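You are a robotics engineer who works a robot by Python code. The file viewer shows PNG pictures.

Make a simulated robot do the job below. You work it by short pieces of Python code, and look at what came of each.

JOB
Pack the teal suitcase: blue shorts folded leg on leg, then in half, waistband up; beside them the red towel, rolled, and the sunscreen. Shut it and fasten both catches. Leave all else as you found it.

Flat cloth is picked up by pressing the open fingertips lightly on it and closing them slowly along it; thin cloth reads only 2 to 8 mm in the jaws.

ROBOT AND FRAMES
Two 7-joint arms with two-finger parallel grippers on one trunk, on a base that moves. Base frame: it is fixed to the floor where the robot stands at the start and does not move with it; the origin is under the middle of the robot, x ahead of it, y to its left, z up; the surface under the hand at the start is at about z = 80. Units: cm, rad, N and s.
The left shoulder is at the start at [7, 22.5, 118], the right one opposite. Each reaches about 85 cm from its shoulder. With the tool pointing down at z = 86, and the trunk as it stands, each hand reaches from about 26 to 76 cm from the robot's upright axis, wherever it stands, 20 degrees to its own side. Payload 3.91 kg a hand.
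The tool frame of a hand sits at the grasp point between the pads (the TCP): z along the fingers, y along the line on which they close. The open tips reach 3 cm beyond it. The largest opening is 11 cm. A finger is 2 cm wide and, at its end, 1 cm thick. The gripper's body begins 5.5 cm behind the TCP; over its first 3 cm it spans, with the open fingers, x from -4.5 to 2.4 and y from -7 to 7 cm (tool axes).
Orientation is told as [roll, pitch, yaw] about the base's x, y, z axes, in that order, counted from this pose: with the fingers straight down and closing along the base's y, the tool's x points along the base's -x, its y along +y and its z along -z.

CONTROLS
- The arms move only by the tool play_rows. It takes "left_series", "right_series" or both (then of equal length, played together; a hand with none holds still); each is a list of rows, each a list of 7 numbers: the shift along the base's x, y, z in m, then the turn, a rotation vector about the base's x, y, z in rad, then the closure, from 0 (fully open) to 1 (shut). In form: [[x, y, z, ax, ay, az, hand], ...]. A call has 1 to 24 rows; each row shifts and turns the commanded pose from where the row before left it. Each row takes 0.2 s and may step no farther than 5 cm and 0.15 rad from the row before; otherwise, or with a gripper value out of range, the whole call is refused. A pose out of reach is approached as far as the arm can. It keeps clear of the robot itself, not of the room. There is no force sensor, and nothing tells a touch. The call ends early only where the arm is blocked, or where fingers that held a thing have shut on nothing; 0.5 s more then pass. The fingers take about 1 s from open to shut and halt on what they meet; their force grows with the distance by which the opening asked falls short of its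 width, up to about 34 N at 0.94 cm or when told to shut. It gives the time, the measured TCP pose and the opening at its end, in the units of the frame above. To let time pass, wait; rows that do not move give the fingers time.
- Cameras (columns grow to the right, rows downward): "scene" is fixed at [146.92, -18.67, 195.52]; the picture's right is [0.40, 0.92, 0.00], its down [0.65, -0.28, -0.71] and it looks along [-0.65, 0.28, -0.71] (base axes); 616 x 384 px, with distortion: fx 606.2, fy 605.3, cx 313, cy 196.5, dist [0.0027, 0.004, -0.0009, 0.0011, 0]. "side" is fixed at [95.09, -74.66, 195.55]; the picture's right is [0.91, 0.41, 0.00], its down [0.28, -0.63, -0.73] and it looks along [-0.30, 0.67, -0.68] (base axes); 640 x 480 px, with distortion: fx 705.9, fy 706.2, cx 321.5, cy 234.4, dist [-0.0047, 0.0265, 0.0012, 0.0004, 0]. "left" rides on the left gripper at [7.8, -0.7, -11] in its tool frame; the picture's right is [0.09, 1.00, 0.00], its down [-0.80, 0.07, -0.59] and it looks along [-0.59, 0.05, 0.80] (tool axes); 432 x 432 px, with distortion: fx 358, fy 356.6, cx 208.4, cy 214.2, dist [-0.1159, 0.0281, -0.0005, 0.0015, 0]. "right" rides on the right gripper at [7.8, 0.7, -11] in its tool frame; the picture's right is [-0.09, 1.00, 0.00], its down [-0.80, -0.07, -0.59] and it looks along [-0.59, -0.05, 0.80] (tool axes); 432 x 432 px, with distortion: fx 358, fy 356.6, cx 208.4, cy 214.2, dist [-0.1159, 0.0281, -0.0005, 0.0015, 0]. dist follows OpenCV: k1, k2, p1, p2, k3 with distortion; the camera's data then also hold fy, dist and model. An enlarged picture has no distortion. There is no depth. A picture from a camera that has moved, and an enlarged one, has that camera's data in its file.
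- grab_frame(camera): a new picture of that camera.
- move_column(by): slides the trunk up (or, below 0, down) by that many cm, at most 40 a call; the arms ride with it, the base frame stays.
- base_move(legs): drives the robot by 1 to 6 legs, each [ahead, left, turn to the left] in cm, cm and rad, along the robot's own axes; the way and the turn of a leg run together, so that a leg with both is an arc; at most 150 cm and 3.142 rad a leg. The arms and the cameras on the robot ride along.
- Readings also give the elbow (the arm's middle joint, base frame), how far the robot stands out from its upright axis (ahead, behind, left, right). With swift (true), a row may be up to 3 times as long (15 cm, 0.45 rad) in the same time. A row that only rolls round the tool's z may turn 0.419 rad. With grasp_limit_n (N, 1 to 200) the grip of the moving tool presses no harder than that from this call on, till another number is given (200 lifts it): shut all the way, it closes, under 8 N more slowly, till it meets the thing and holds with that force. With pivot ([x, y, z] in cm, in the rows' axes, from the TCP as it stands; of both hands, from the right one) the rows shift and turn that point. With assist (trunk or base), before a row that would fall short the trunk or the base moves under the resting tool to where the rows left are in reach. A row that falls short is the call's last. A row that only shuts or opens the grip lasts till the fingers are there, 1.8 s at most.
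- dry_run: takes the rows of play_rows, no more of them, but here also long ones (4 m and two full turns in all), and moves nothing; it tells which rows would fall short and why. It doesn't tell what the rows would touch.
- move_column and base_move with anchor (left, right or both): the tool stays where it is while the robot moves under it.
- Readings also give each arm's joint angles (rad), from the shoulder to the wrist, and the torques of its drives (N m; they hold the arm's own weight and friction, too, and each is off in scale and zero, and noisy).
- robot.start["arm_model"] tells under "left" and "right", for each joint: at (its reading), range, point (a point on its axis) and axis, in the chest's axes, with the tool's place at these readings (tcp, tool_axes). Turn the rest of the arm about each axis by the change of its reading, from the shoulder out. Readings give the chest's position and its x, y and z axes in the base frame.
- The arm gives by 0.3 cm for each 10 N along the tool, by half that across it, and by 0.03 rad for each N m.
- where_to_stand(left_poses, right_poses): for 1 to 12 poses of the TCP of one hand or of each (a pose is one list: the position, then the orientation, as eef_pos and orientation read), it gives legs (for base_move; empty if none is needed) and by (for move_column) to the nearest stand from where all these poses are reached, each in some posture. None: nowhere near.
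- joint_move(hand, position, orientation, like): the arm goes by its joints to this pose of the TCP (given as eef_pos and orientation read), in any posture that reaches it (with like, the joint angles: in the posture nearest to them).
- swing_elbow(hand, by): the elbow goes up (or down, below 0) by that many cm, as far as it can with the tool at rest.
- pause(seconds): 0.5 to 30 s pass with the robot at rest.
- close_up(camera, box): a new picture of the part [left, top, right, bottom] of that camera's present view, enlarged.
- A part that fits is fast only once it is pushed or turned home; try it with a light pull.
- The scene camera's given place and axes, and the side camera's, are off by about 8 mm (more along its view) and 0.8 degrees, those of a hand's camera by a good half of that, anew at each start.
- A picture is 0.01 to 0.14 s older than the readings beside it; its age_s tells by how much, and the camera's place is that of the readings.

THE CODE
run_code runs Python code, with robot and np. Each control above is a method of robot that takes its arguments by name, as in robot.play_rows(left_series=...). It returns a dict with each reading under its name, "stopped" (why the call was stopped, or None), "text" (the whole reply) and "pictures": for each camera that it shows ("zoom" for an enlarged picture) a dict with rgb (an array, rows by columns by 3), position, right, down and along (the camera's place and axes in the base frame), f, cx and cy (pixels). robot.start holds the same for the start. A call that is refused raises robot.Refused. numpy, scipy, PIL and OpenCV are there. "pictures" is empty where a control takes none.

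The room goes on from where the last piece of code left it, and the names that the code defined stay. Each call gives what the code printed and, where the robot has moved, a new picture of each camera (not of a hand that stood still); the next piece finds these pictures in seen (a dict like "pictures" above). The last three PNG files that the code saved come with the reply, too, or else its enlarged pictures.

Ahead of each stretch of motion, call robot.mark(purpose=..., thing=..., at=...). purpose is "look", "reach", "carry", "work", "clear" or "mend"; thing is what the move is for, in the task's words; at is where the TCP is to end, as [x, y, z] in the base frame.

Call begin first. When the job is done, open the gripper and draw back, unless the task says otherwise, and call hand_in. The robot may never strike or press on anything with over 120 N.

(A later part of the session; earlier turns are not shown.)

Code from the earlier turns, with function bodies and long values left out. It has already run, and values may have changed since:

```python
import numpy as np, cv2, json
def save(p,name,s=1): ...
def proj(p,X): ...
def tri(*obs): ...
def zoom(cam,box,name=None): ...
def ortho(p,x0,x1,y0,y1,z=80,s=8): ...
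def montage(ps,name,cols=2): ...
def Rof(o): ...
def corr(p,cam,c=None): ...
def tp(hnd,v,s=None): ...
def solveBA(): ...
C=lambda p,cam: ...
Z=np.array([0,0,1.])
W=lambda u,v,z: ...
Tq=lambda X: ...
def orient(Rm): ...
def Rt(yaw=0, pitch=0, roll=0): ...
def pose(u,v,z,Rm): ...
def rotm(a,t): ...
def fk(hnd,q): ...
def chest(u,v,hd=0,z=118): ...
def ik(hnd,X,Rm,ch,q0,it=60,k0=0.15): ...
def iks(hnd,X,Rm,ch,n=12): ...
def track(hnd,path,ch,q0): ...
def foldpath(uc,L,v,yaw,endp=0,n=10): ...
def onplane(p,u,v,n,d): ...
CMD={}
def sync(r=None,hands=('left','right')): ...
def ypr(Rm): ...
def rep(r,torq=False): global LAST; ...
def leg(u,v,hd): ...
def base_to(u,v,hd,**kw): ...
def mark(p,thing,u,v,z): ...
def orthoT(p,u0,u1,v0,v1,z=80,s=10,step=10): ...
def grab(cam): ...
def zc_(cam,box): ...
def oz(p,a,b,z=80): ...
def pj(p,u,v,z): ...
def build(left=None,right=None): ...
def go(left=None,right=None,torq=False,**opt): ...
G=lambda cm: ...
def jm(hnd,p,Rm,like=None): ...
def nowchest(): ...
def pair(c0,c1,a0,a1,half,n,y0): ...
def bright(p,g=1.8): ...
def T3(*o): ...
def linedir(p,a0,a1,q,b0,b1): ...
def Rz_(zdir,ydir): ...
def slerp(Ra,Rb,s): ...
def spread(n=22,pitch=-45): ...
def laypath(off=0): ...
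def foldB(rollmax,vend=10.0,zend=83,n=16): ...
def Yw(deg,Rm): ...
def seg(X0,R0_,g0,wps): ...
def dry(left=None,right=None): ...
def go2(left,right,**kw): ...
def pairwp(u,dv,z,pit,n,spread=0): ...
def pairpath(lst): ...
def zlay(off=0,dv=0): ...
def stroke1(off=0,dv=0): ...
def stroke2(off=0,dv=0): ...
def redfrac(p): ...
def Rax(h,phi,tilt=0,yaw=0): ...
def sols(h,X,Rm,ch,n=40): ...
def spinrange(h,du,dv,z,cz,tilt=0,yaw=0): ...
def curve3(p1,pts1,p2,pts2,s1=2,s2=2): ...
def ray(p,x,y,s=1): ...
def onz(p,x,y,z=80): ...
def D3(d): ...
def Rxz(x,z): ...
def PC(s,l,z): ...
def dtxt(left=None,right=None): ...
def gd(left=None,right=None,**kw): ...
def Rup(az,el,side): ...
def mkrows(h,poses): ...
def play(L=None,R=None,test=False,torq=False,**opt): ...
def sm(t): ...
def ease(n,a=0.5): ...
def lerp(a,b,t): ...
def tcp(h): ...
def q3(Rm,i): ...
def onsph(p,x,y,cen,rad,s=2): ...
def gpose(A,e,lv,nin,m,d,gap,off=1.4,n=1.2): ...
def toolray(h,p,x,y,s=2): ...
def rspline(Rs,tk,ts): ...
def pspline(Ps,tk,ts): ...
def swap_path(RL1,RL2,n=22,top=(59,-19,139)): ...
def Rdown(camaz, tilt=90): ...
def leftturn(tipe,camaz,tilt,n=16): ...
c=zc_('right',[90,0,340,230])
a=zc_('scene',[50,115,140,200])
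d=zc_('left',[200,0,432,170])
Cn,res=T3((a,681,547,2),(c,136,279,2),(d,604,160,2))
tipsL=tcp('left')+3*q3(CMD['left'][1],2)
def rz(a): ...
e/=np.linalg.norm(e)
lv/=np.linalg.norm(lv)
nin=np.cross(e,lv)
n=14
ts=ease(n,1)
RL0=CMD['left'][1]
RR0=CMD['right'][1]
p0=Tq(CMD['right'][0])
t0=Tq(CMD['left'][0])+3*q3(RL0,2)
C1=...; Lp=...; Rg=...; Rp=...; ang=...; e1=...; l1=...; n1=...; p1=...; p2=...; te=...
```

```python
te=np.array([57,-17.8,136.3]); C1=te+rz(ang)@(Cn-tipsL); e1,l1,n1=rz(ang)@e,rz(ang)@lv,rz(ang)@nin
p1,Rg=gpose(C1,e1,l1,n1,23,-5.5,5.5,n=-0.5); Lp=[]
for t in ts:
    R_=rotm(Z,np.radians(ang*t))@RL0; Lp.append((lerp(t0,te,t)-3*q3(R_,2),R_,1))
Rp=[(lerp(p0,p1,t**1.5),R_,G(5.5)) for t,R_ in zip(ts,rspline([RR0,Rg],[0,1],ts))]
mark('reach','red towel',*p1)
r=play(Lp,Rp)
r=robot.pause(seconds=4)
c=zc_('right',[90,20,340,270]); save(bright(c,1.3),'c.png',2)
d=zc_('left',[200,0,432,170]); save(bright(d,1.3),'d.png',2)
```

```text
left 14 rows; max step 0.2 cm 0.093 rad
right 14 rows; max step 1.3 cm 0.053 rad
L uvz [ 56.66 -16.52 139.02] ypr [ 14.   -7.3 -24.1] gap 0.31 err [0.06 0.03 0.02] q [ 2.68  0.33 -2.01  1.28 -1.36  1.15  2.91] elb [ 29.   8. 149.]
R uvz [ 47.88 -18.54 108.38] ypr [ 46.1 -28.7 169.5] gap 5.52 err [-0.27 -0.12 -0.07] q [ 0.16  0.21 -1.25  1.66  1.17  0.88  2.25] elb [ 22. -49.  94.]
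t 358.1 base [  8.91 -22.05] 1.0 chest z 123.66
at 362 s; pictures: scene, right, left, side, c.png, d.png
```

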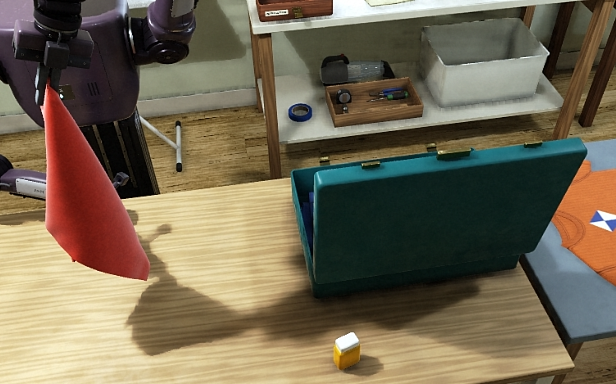

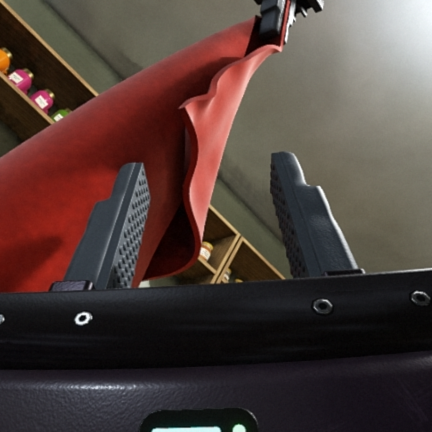

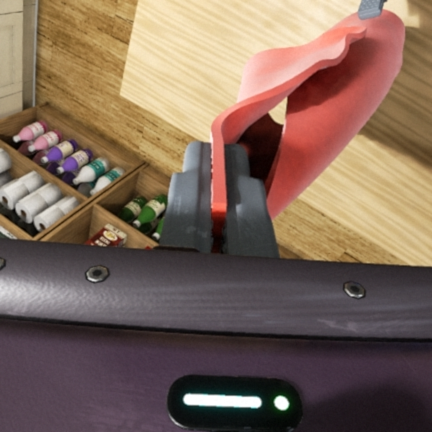

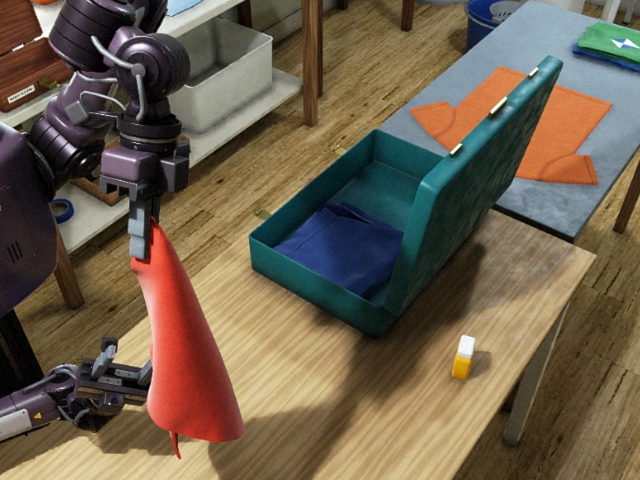

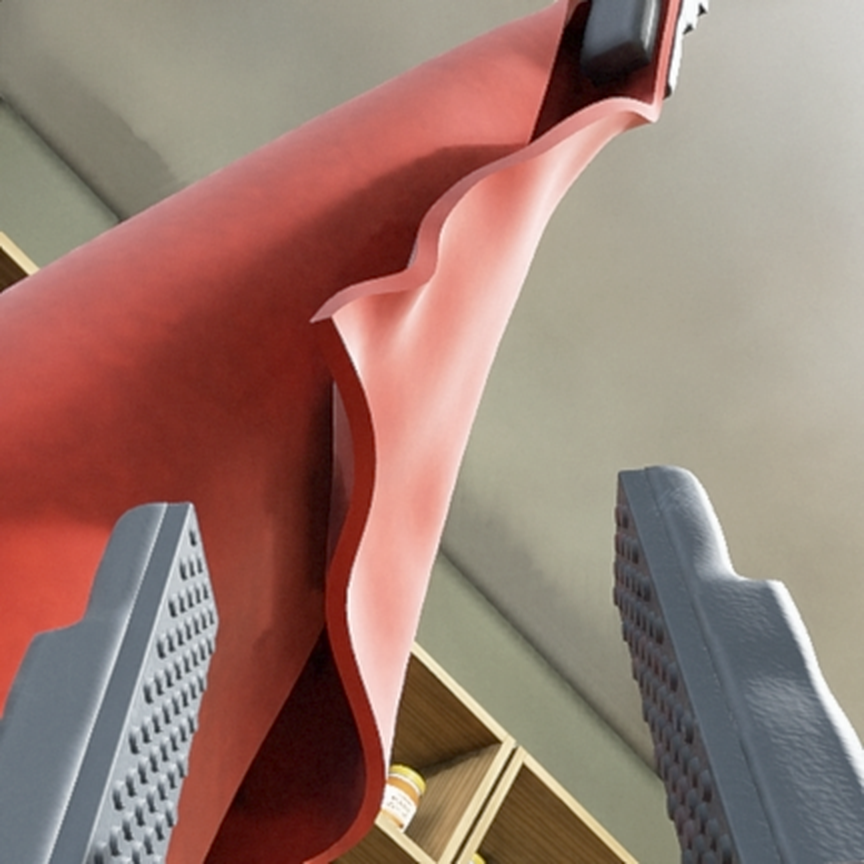

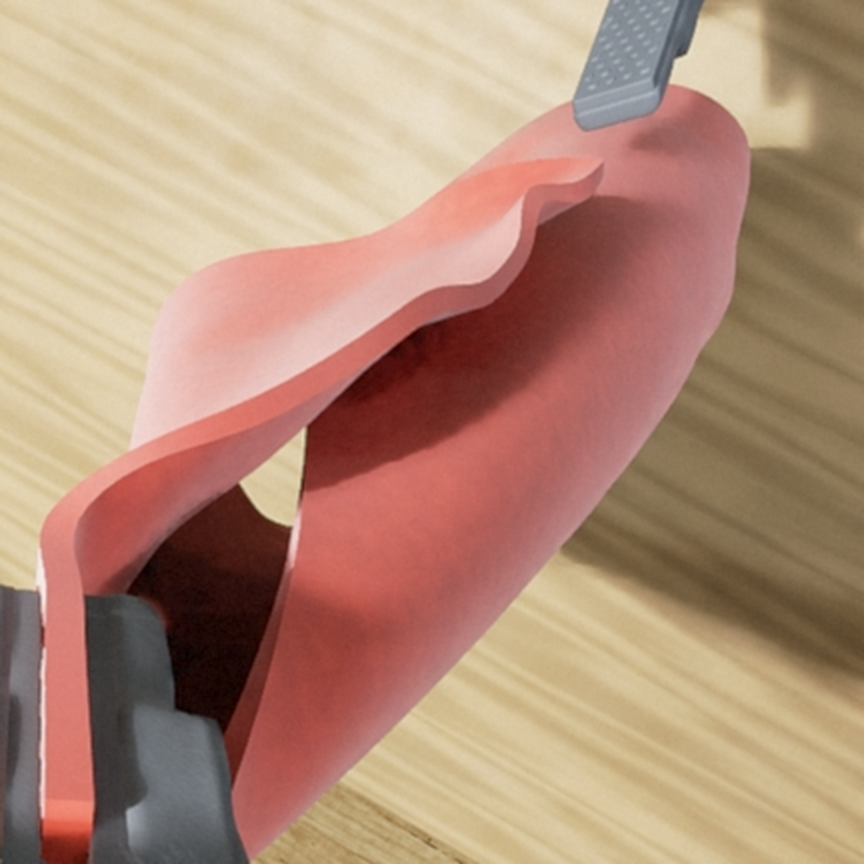

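```python
C2,res=T3((c,321,319,2),(d,603,166,2)); print(C2,res,C1)
Mq=np.stack([q3(CMD['right'][1],i) for i in range(3)],1); print('tool',(C2-tcp('right'))@Mq)
off=Tq(CMD['right'][0])-tcp('right'); print(off)
p15,_=gpose(C2,e1,l1,n1,23,0.3,5.5,off=1.3,n=0.8); p2,_=gpose(C2,e1,l1,n1,23,4.4,5.5,off=1.3,n=1.2)
mark('reach','red towel',*p2)
gd(right=[(p15+off,Rg,G(5.5),3),(p2+off,Rg,G(5.5),3)])
c3=zc_('right',[100,60,330,290]); save(bright(c3,1.2),'c.png',2)
d3=zc_('left',[240,0,432,130]); save(bright(d3,1.3),'d.png',2)
```

```text
[ 52.2  -15.37 115.4 ] [0.07, 0.07] [ 51.91 -15.38 115.37]
tool [ 1.18 -1.44  8.63]
[0.27 0.12 0.07]
L uvz [ 56.63 -16.53 139.04] ypr [ 14.   -7.3 -24.1] gap 0.31 err [0.04 0.01 0.04] q [ 2.68  0.33 -2.01  1.28 -1.36  1.14  2.91] elb [ 29.   8. 149.]
R uvz [ 51.66 -18.19 118.07] ypr [ 46.1 -28.7 169.5] gap 5.52 err [-0.19 -0.1  -0.02] q [ 0.34  0.25 -1.22  1.85  1.03  0.62  2.1 ] elb [ 27. -50.  96.]
t 363.7 base [  8.91 -22.05] 1.0 chest z 123.67
at 364 s; pictures: scene, right, side, c.png, d.png
```

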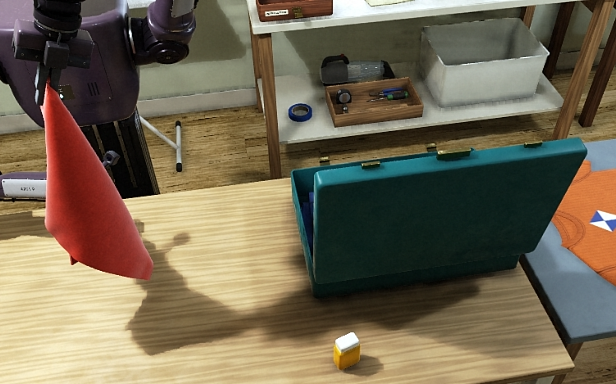

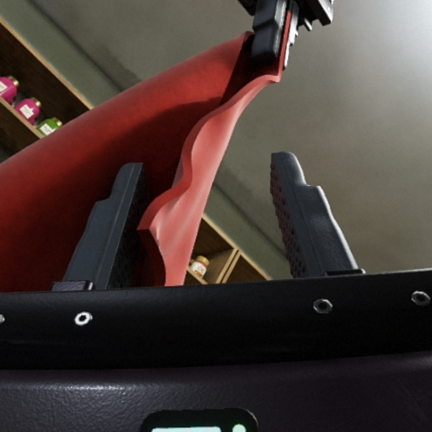

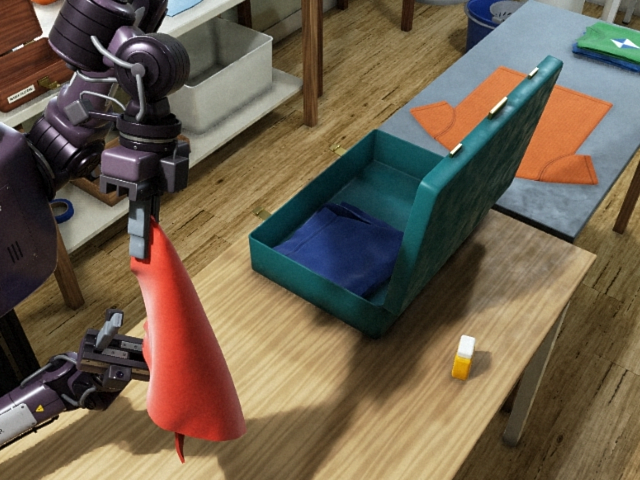

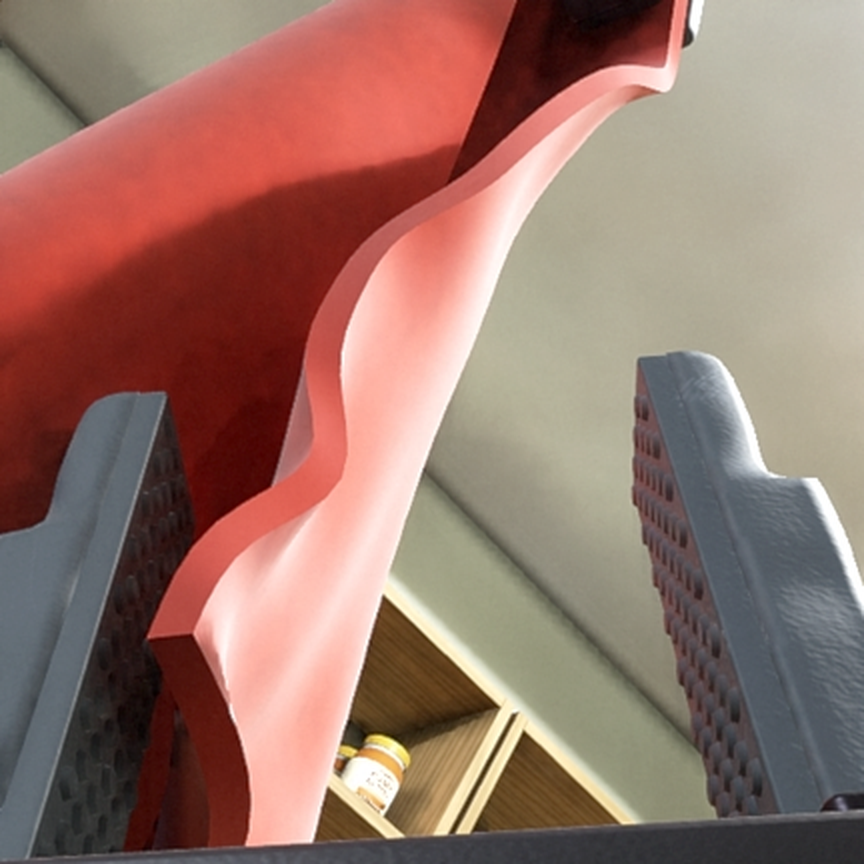

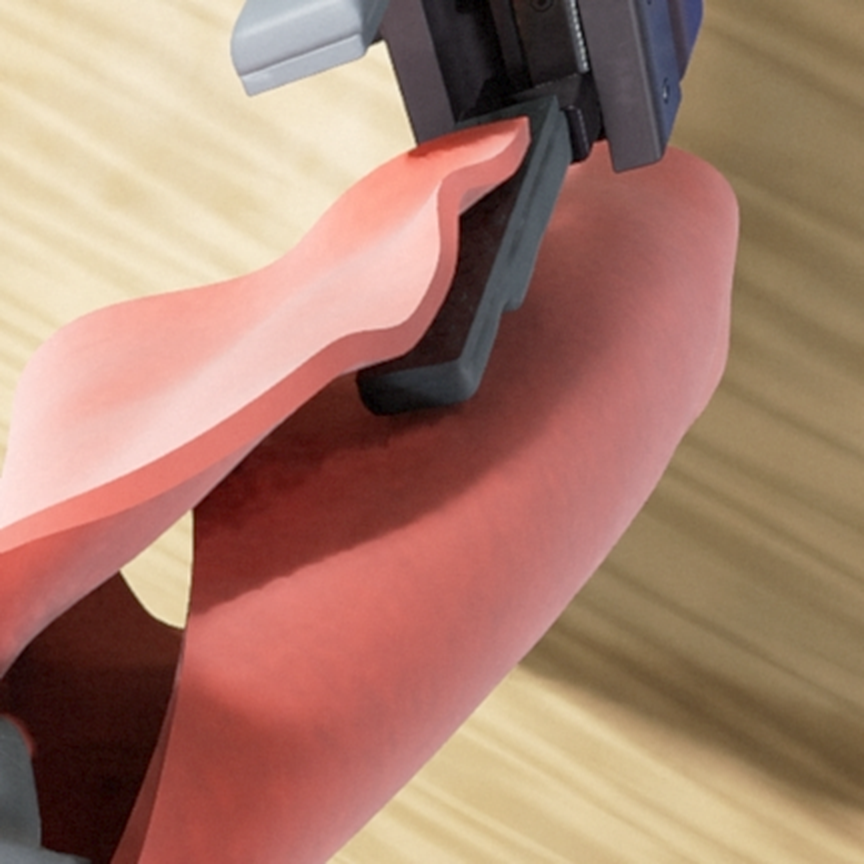

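```python
X,res=T3((c3,172,636,2),(d3,527,132,2)); print('corner in tool',(X-tcp('right'))@Mq,res)
yt=q3(Rg,1); p3=Tq(CMD['right'][0])+0.25*l1
mark('work','red towel',*(p3-1.2*yt))
gd(right=[(p3-1.2*yt,Rg,G(0.8),6),(None,None,1.0,2)])
c4=zc_('right',[100,60,330,290]); save(bright(c4,1.2),'c.png',2)
d3=zc_('left',[200,0,432,170]); save(bright(d3,1.3),'d.png',2)
tL=tcp('left')+3*q3(CMD['left'][1],2); tR=tcp('right')+3*q3(CMD['right'][1],2); print(tL,tR,np.linalg.norm(tL-tR))
```

```text
corner in tool [ 1.04 -2.04 -1.94] [0.11, 0.11]
L uvz [ 56.63 -16.52 139.03] ypr [ 14.   -7.3 -24.1] gap 0.31 err [0.03 0.02 0.03] q [ 2.68  0.33 -2.01  1.28 -1.36  1.14  2.91] elb [ 29.   8. 149.]
R uvz [ 52.54 -17.62 117.42] ypr [ 46.1 -28.7 169.3] gap 0.34 err [-0.22 -0.08 -0.07] q [ 0.34  0.22 -1.21  1.8   1.03  0.63  2.12] elb [ 27. -49.  96.]
t 366.9 base [  8.91 -22.05] 1.0 chest z 123.67
[ 57.03 -17.78 136.33] [ 53.97 -17.15 120.01] 16.617650395353856
at 367 s; pictures: scene, right, side, c.png, d.png
```

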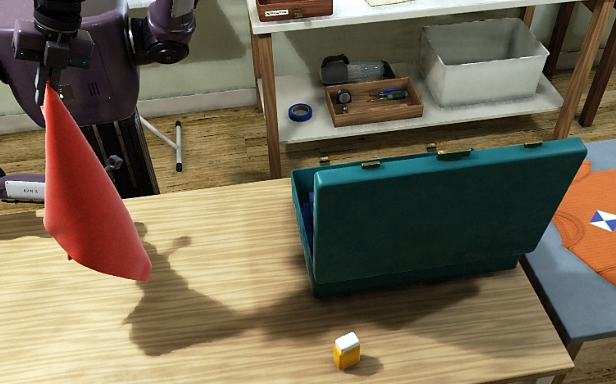

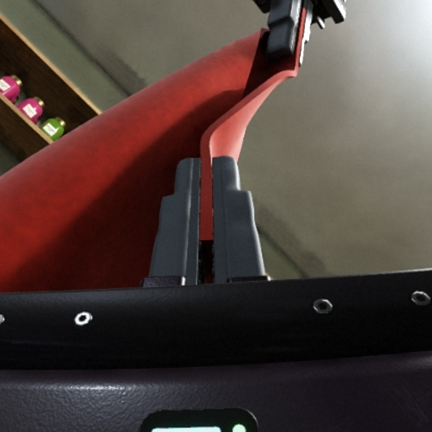

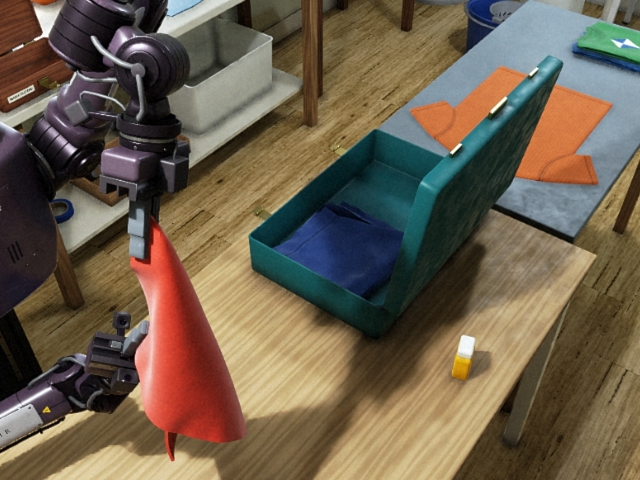

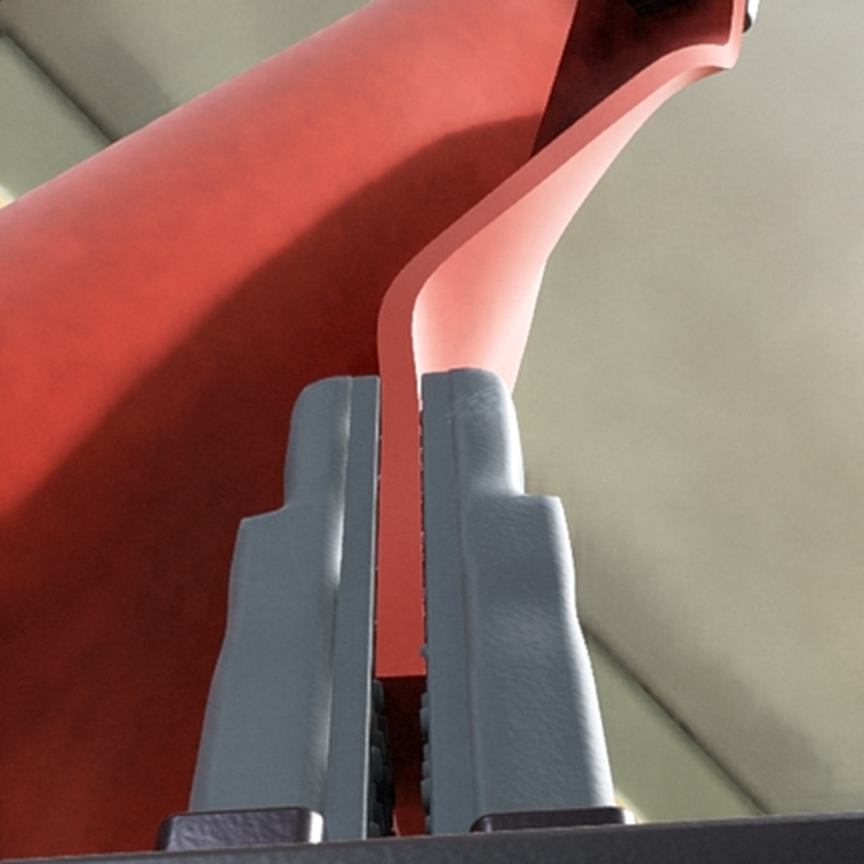

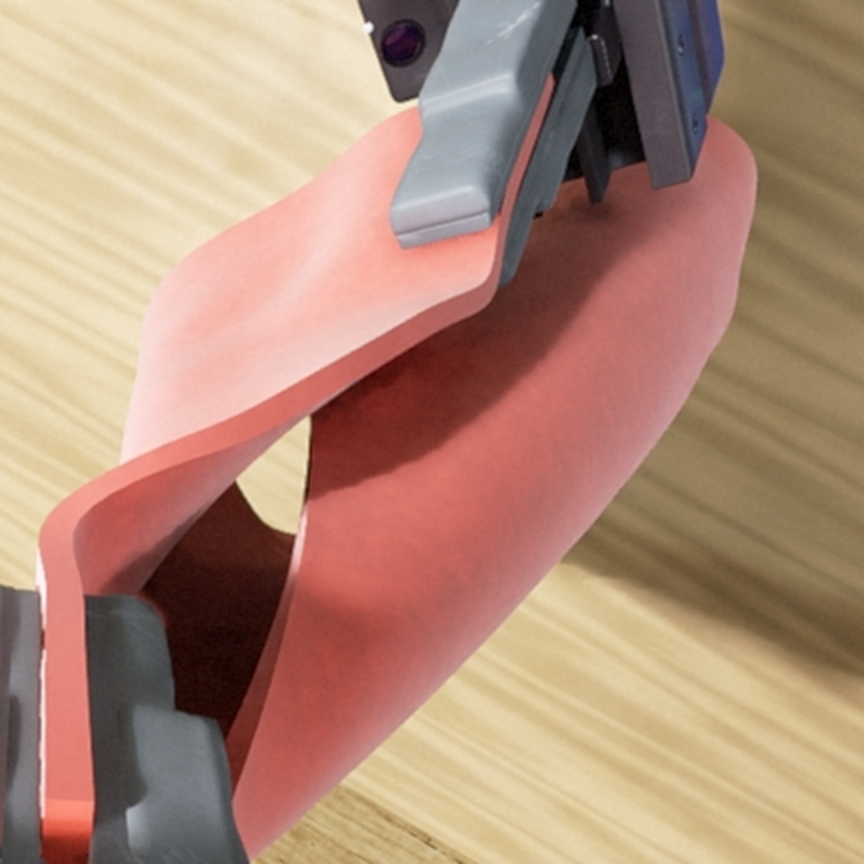

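```python
RL0=CMD['left'][1]; RR0=CMD['right'][1]
tl0=Tq(CMD['left'][0])+3*q3(RL0,2); tr0=Tq(CMD['right'][0])+3*q3(RR0,2)
def spread_path(ph,cen,n=16,Lend=16.8):
    ts=ease(n,0.8)
    RLs=rspline([RL0,Rax('left',ph)],[0,1],ts); RRs=rspline([RR0,Rax('right',ph)],[0,1],ts)
    d0=tr0-tl0; L0=np.linalg.norm(d0); d0/=L0; d1=np.array([0,-1.,0]); om=np.arccos(d0@d1)
    ds=[(np.sin((1-t)*om)*d0+np.sin(t*om)*d1)/np.sin(om) for t in ts]
    Ls=np.interp(ts,[0,0.15,0.7,1],[L0,16.2,16.4,Lend]); mid=[lerp((tl0+tr0)/2,cen,t) for t in ts]
    return ([(m-d*l/2-3*q3(R_,2),R_,1) for m,d,l,R_ in zip(mid,ds,Ls,RLs)],[(m+d*l/2-3*q3(R_,2),R_,1) for m,d,l,R_ in zip(mid,ds,Ls,RRs)])
for ph in (295,285,275):
    Lp,Rp=spread_path(ph,(56,-20,126)); print(ph); play(Lp,Rp,test=True)
```

```text
295
left 16 rows; max step 1.5 cm 0.101 rad
right 16 rows; max step 1.6 cm 0.139 rad
right hand would fall short: row 16 (row 16: joint 5, 7 at its end (1 is at the shoulder); short by 0.5 cm and 0.035 rad; another posture of the arm reaches the last pose; with assist the robot looks for a place from which the rows are in reach)
285
left 16 rows; max step 1.5 cm 0.100 rad
right 16 rows; max step 1.6 cm 0.133 rad
every row is in reach
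275
left 16 rows; max step 1.5 cm 0.100 rad
right 16 rows; max step 1.6 cm 0.129 rad
every row is in reach
at 368 s; pictures: scene, side
```

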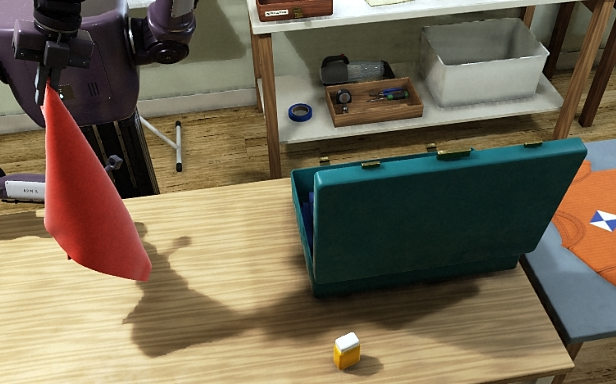

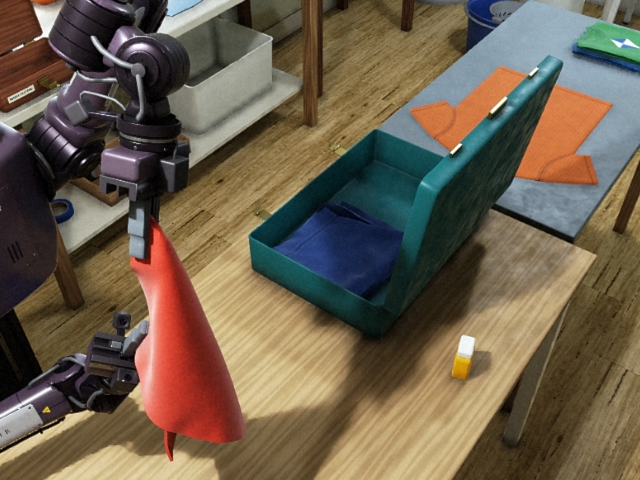

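```python
Lp,Rp=spread_path(283,(56,-20,126))
mark('work','red towel',*Lp[-1][0])
r=play(Lp,Rp,torq=True)
b=zc_('side',[30,230,280,480]); save(bright(b,1.2),'b.png',2)
c=zc_('right',[100,0,330,260]); save(bright(c,1.2),'c.png',2)
```

```text
left 16 rows; max step 1.5 cm 0.099 rad
right 16 rows; max step 1.6 cm 0.132 rad
L uvz [ 56.05  -8.66 126.05] ypr [ 10.7   0.5 -89. ] gap 0.31 err [ 0.05 -0.06  0.05] q [ 0.84  1.04 -0.43  1.87 -0.83  0.89  2.98] elb [ 28.  26. 114.]
   tq [11.16, 9.57, 11.81, 1.62, 1.4, 0.38, 0.04]
R uvz [ 55.8  -31.5  125.99] ypr [-13.   -0.   90.1] gap 0.34 err [-0.2  -0.1  -0.01] q [ 0.73  0.88 -0.25  1.93 -0.96  0.71  3.  ] elb [ 31. -67. 110.]
   tq [11.69, 6.39, 7.5, 2.59, 1.73, 0.43, 0.14]
t 371.5 base [  8.91 -22.05] 1.0 chest z 123.56
at 372 s; pictures: scene, right, left, side, b.png, c.png
```

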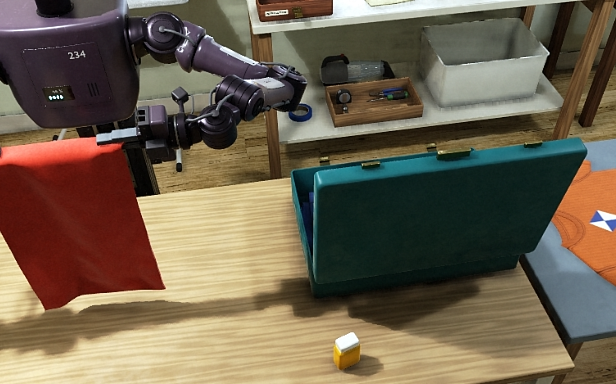

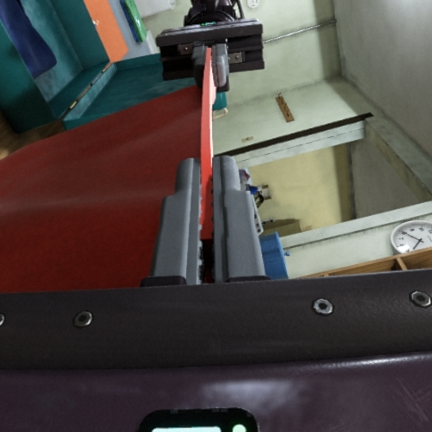

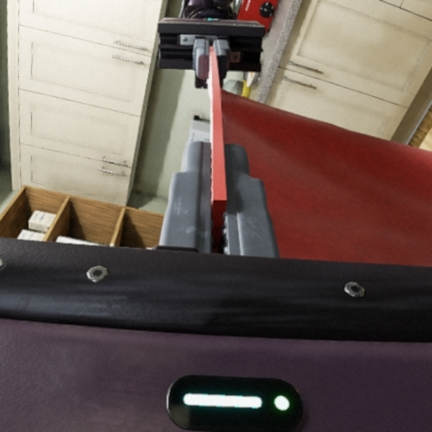

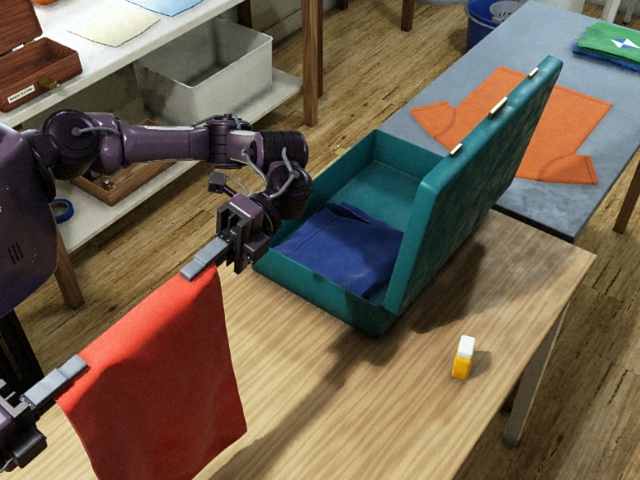

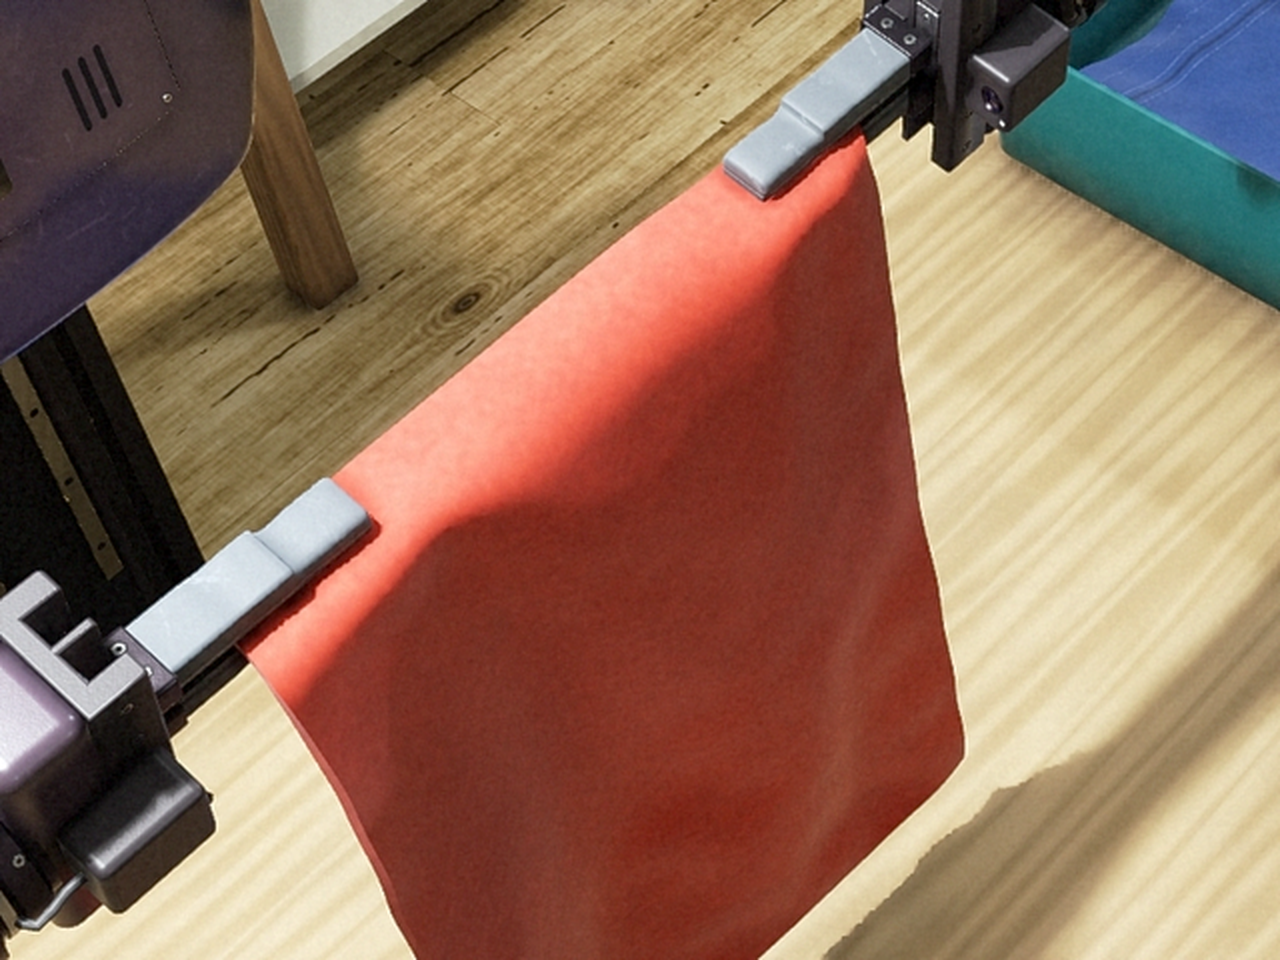

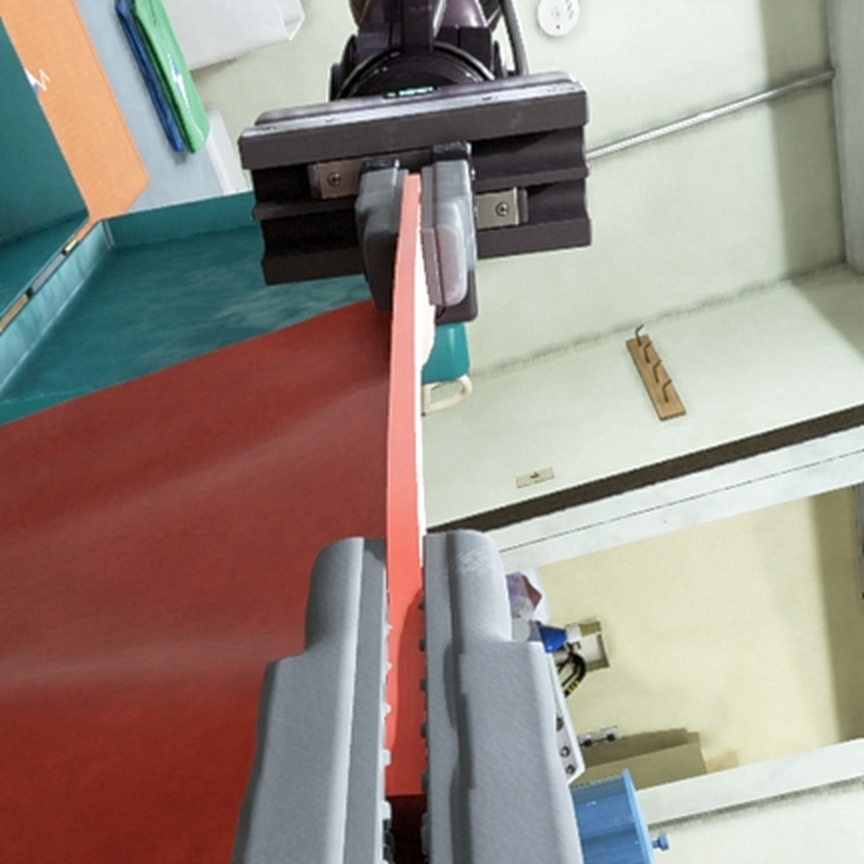

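```python
offR=np.array([0.22,0.1,0.0])
def pair(u,z,phi,half=8.45,tilt=0,vc=-20,g=1,gl=None):
    RL_,RR_=Rax('left',phi,tilt),Rax('right',phi,tilt)
    return ((np.array([u,vc+half,z])-3*q3(RL_,2),RL_,g if gl is None else gl),(np.array([u,vc-half,z])-3*q3(RR_,2)+offR,RR_,g))
def both(seq): return [s[0] for s in seq],[s[1] for s in seq]
ts=ease(14,0.5)
seq=[pair(56-7*t,126-9*t,283-190*t) for t in ts]
seq2=[pair(49-4*t,117-9*t,93-118*t) for t in ease(6,0)]+[pair(45+15*t,108-24*t,-25,tilt=12*t) for t in ease(4,0)]
play(*both(seq+seq2),test=True)
mark('work','red towel',*seq[-1][0][0])
r=play(*both(seq),swift=True,torq=True)
b=zc_('side',[30,230,280,480]); save(bright(b,1.2),'b.png',2)
a=zc_('scene',[0,110,220,330]); save(bright(a,1.2),'a.png',2)
```

```text
left 24 rows; max step 6.9 cm 0.343 rad
right 24 rows; max step 6.9 cm 0.343 rad
every row is in reach
left 14 rows; max step 1.0 cm 0.295 rad
right 14 rows; max step 1.0 cm 0.295 rad
L uvz [ 49.03  -8.57 117.02] ypr [-179.2   -0.2  -91.1] gap 0.31 err [ 0.03 -0.02  0.02] q [ 0.59  1.47 -0.75  2.15 -0.1   0.94 -0.23] elb [ 19.  30. 121.]
   tq [8.41, 11.01, 11.6, 0.42, 1.44, 0.37, -0.06]
R uvz [ 49.03 -31.4  116.94] ypr [177.    0.2  90.1] gap 0.34 err [-0.19 -0.05 -0.06] q [ 0.45  1.36 -0.55  2.21 -0.25  0.79 -0.25] elb [ 21. -74. 118.]
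   tq [8.5, 8.24, 8.09, 2.09, 1.79, 0.31, -0.02]
t 377.9 base [  8.91 -22.05] 1.0 chest z 123.75
at 379 s; pictures: scene, right, left, side, b.png, a.png
```

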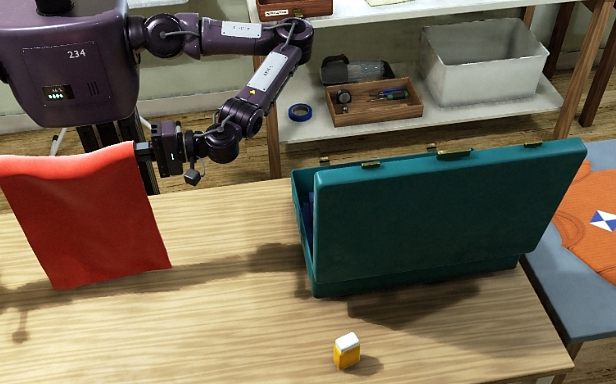

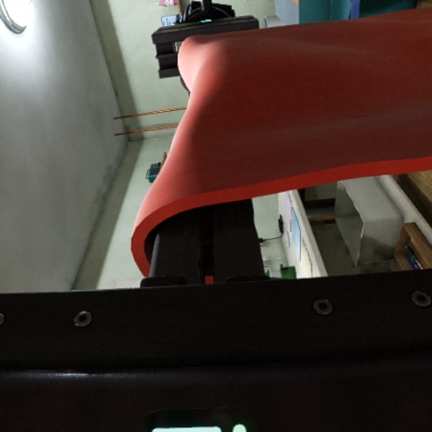

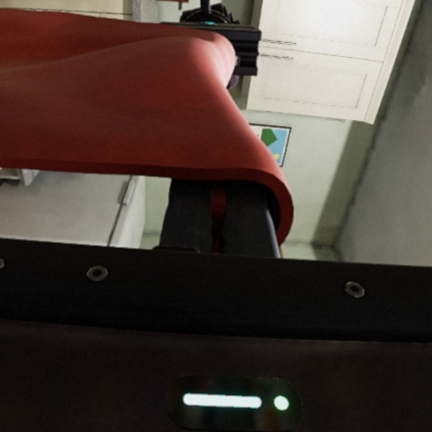

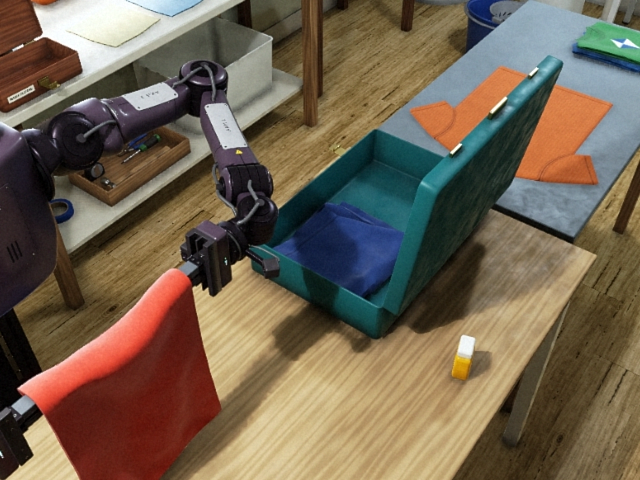

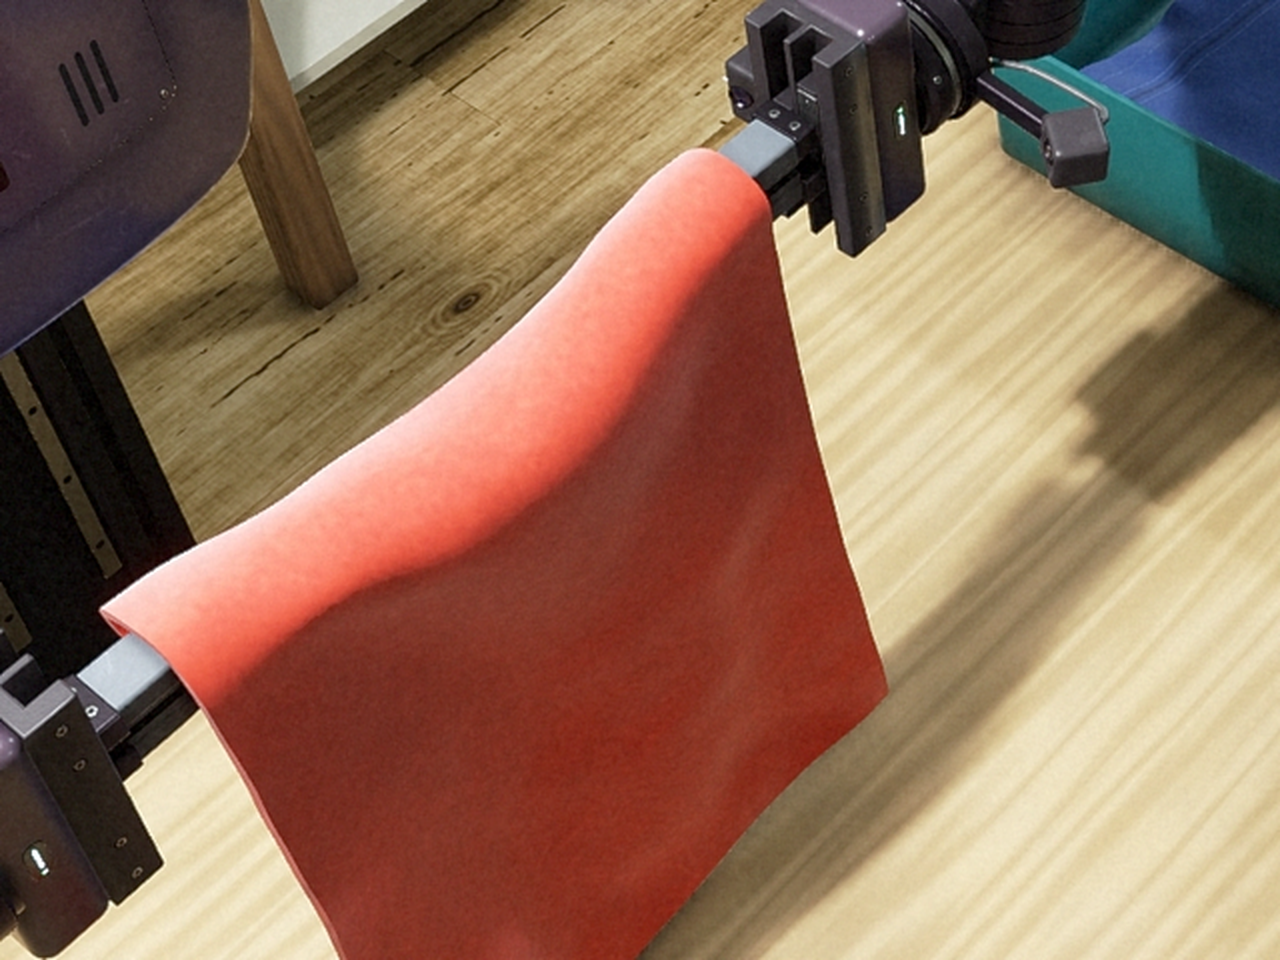

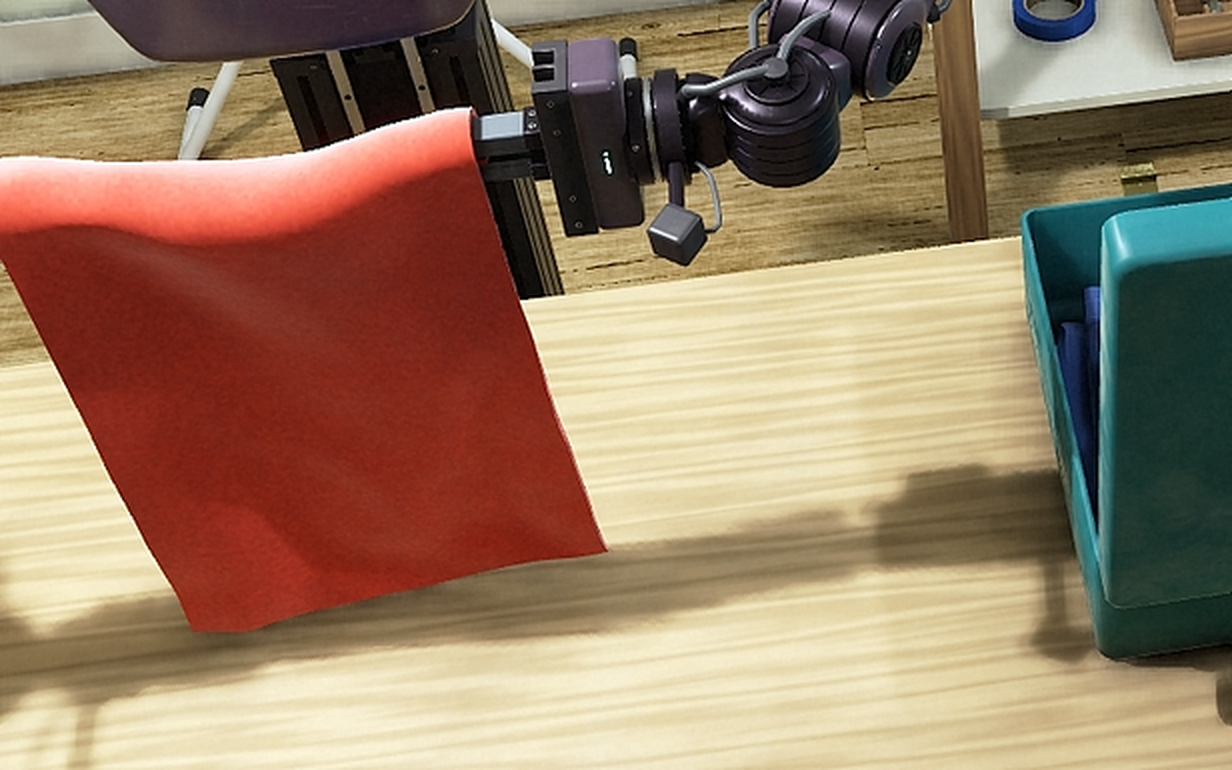

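```python
seq=[pair(49-6*sm(t),117-4.5*t,93-118*t) for t in ease(8,0.3)]
ts=ease(15,0.6); P=pspline([(43,112.5),(48,107),(54,96),(58.5,85.0)],[0,0.22,0.6,1],ts)
seq+=[pair(p[0],p[1]-0.6*t,-25,tilt=12*t**3,half=8.45-0.25*t**3) for p,t in zip(P,ts)]
print(seq[-1][0][0])
mark('work','red towel',*seq[-1][0][0])
r=play(*both(seq),swift=True,torq=True)
b=zc_('side',[60,300,300,480]); save(bright(b,1.2),'b.png',2)
a=zc_('scene',[10,180,230,340]); save(bright(a,1.2),'a.png',2)
c=zc_('right',[60,0,360,300]); save(bright(c,1.4),'c.png',2)
```

```text
[58.5  -8.87 85.02]
left 23 rows; max step 2.9 cm 0.294 rad
right 23 rows; max step 2.9 cm 0.294 rad
L uvz [58.48 -8.84 85.05] ypr [ 62.6   0.8 -77.5] gap 0.34 err [-0.02  0.03  0.03] q [ 1.03  0.84 -1.75  1.26 -0.14  1.04 -2.85] elb [ 33.  22. 112.]
   tq [14.57, 6.5, 9.34, 1.41, 0.77, 0.7, -0.14]
R uvz [ 58.51 -31.09  85.  ] ypr [-65.1   0.1  77.9] gap 0.31 err [-0.21 -0.05 -0.02] q [ 0.92  0.83 -1.57  1.32 -0.26  0.92 -2.88] elb [ 34. -65. 110.]
   tq [14.25, 4.33, 7.64, 2.98, 1.08, 0.79, -0.02]
t 384.0 base [  8.91 -22.05] 1.0 chest z 123.66
at 384 s; pictures: scene, right, left, side, b.png, a.png, c.png
```

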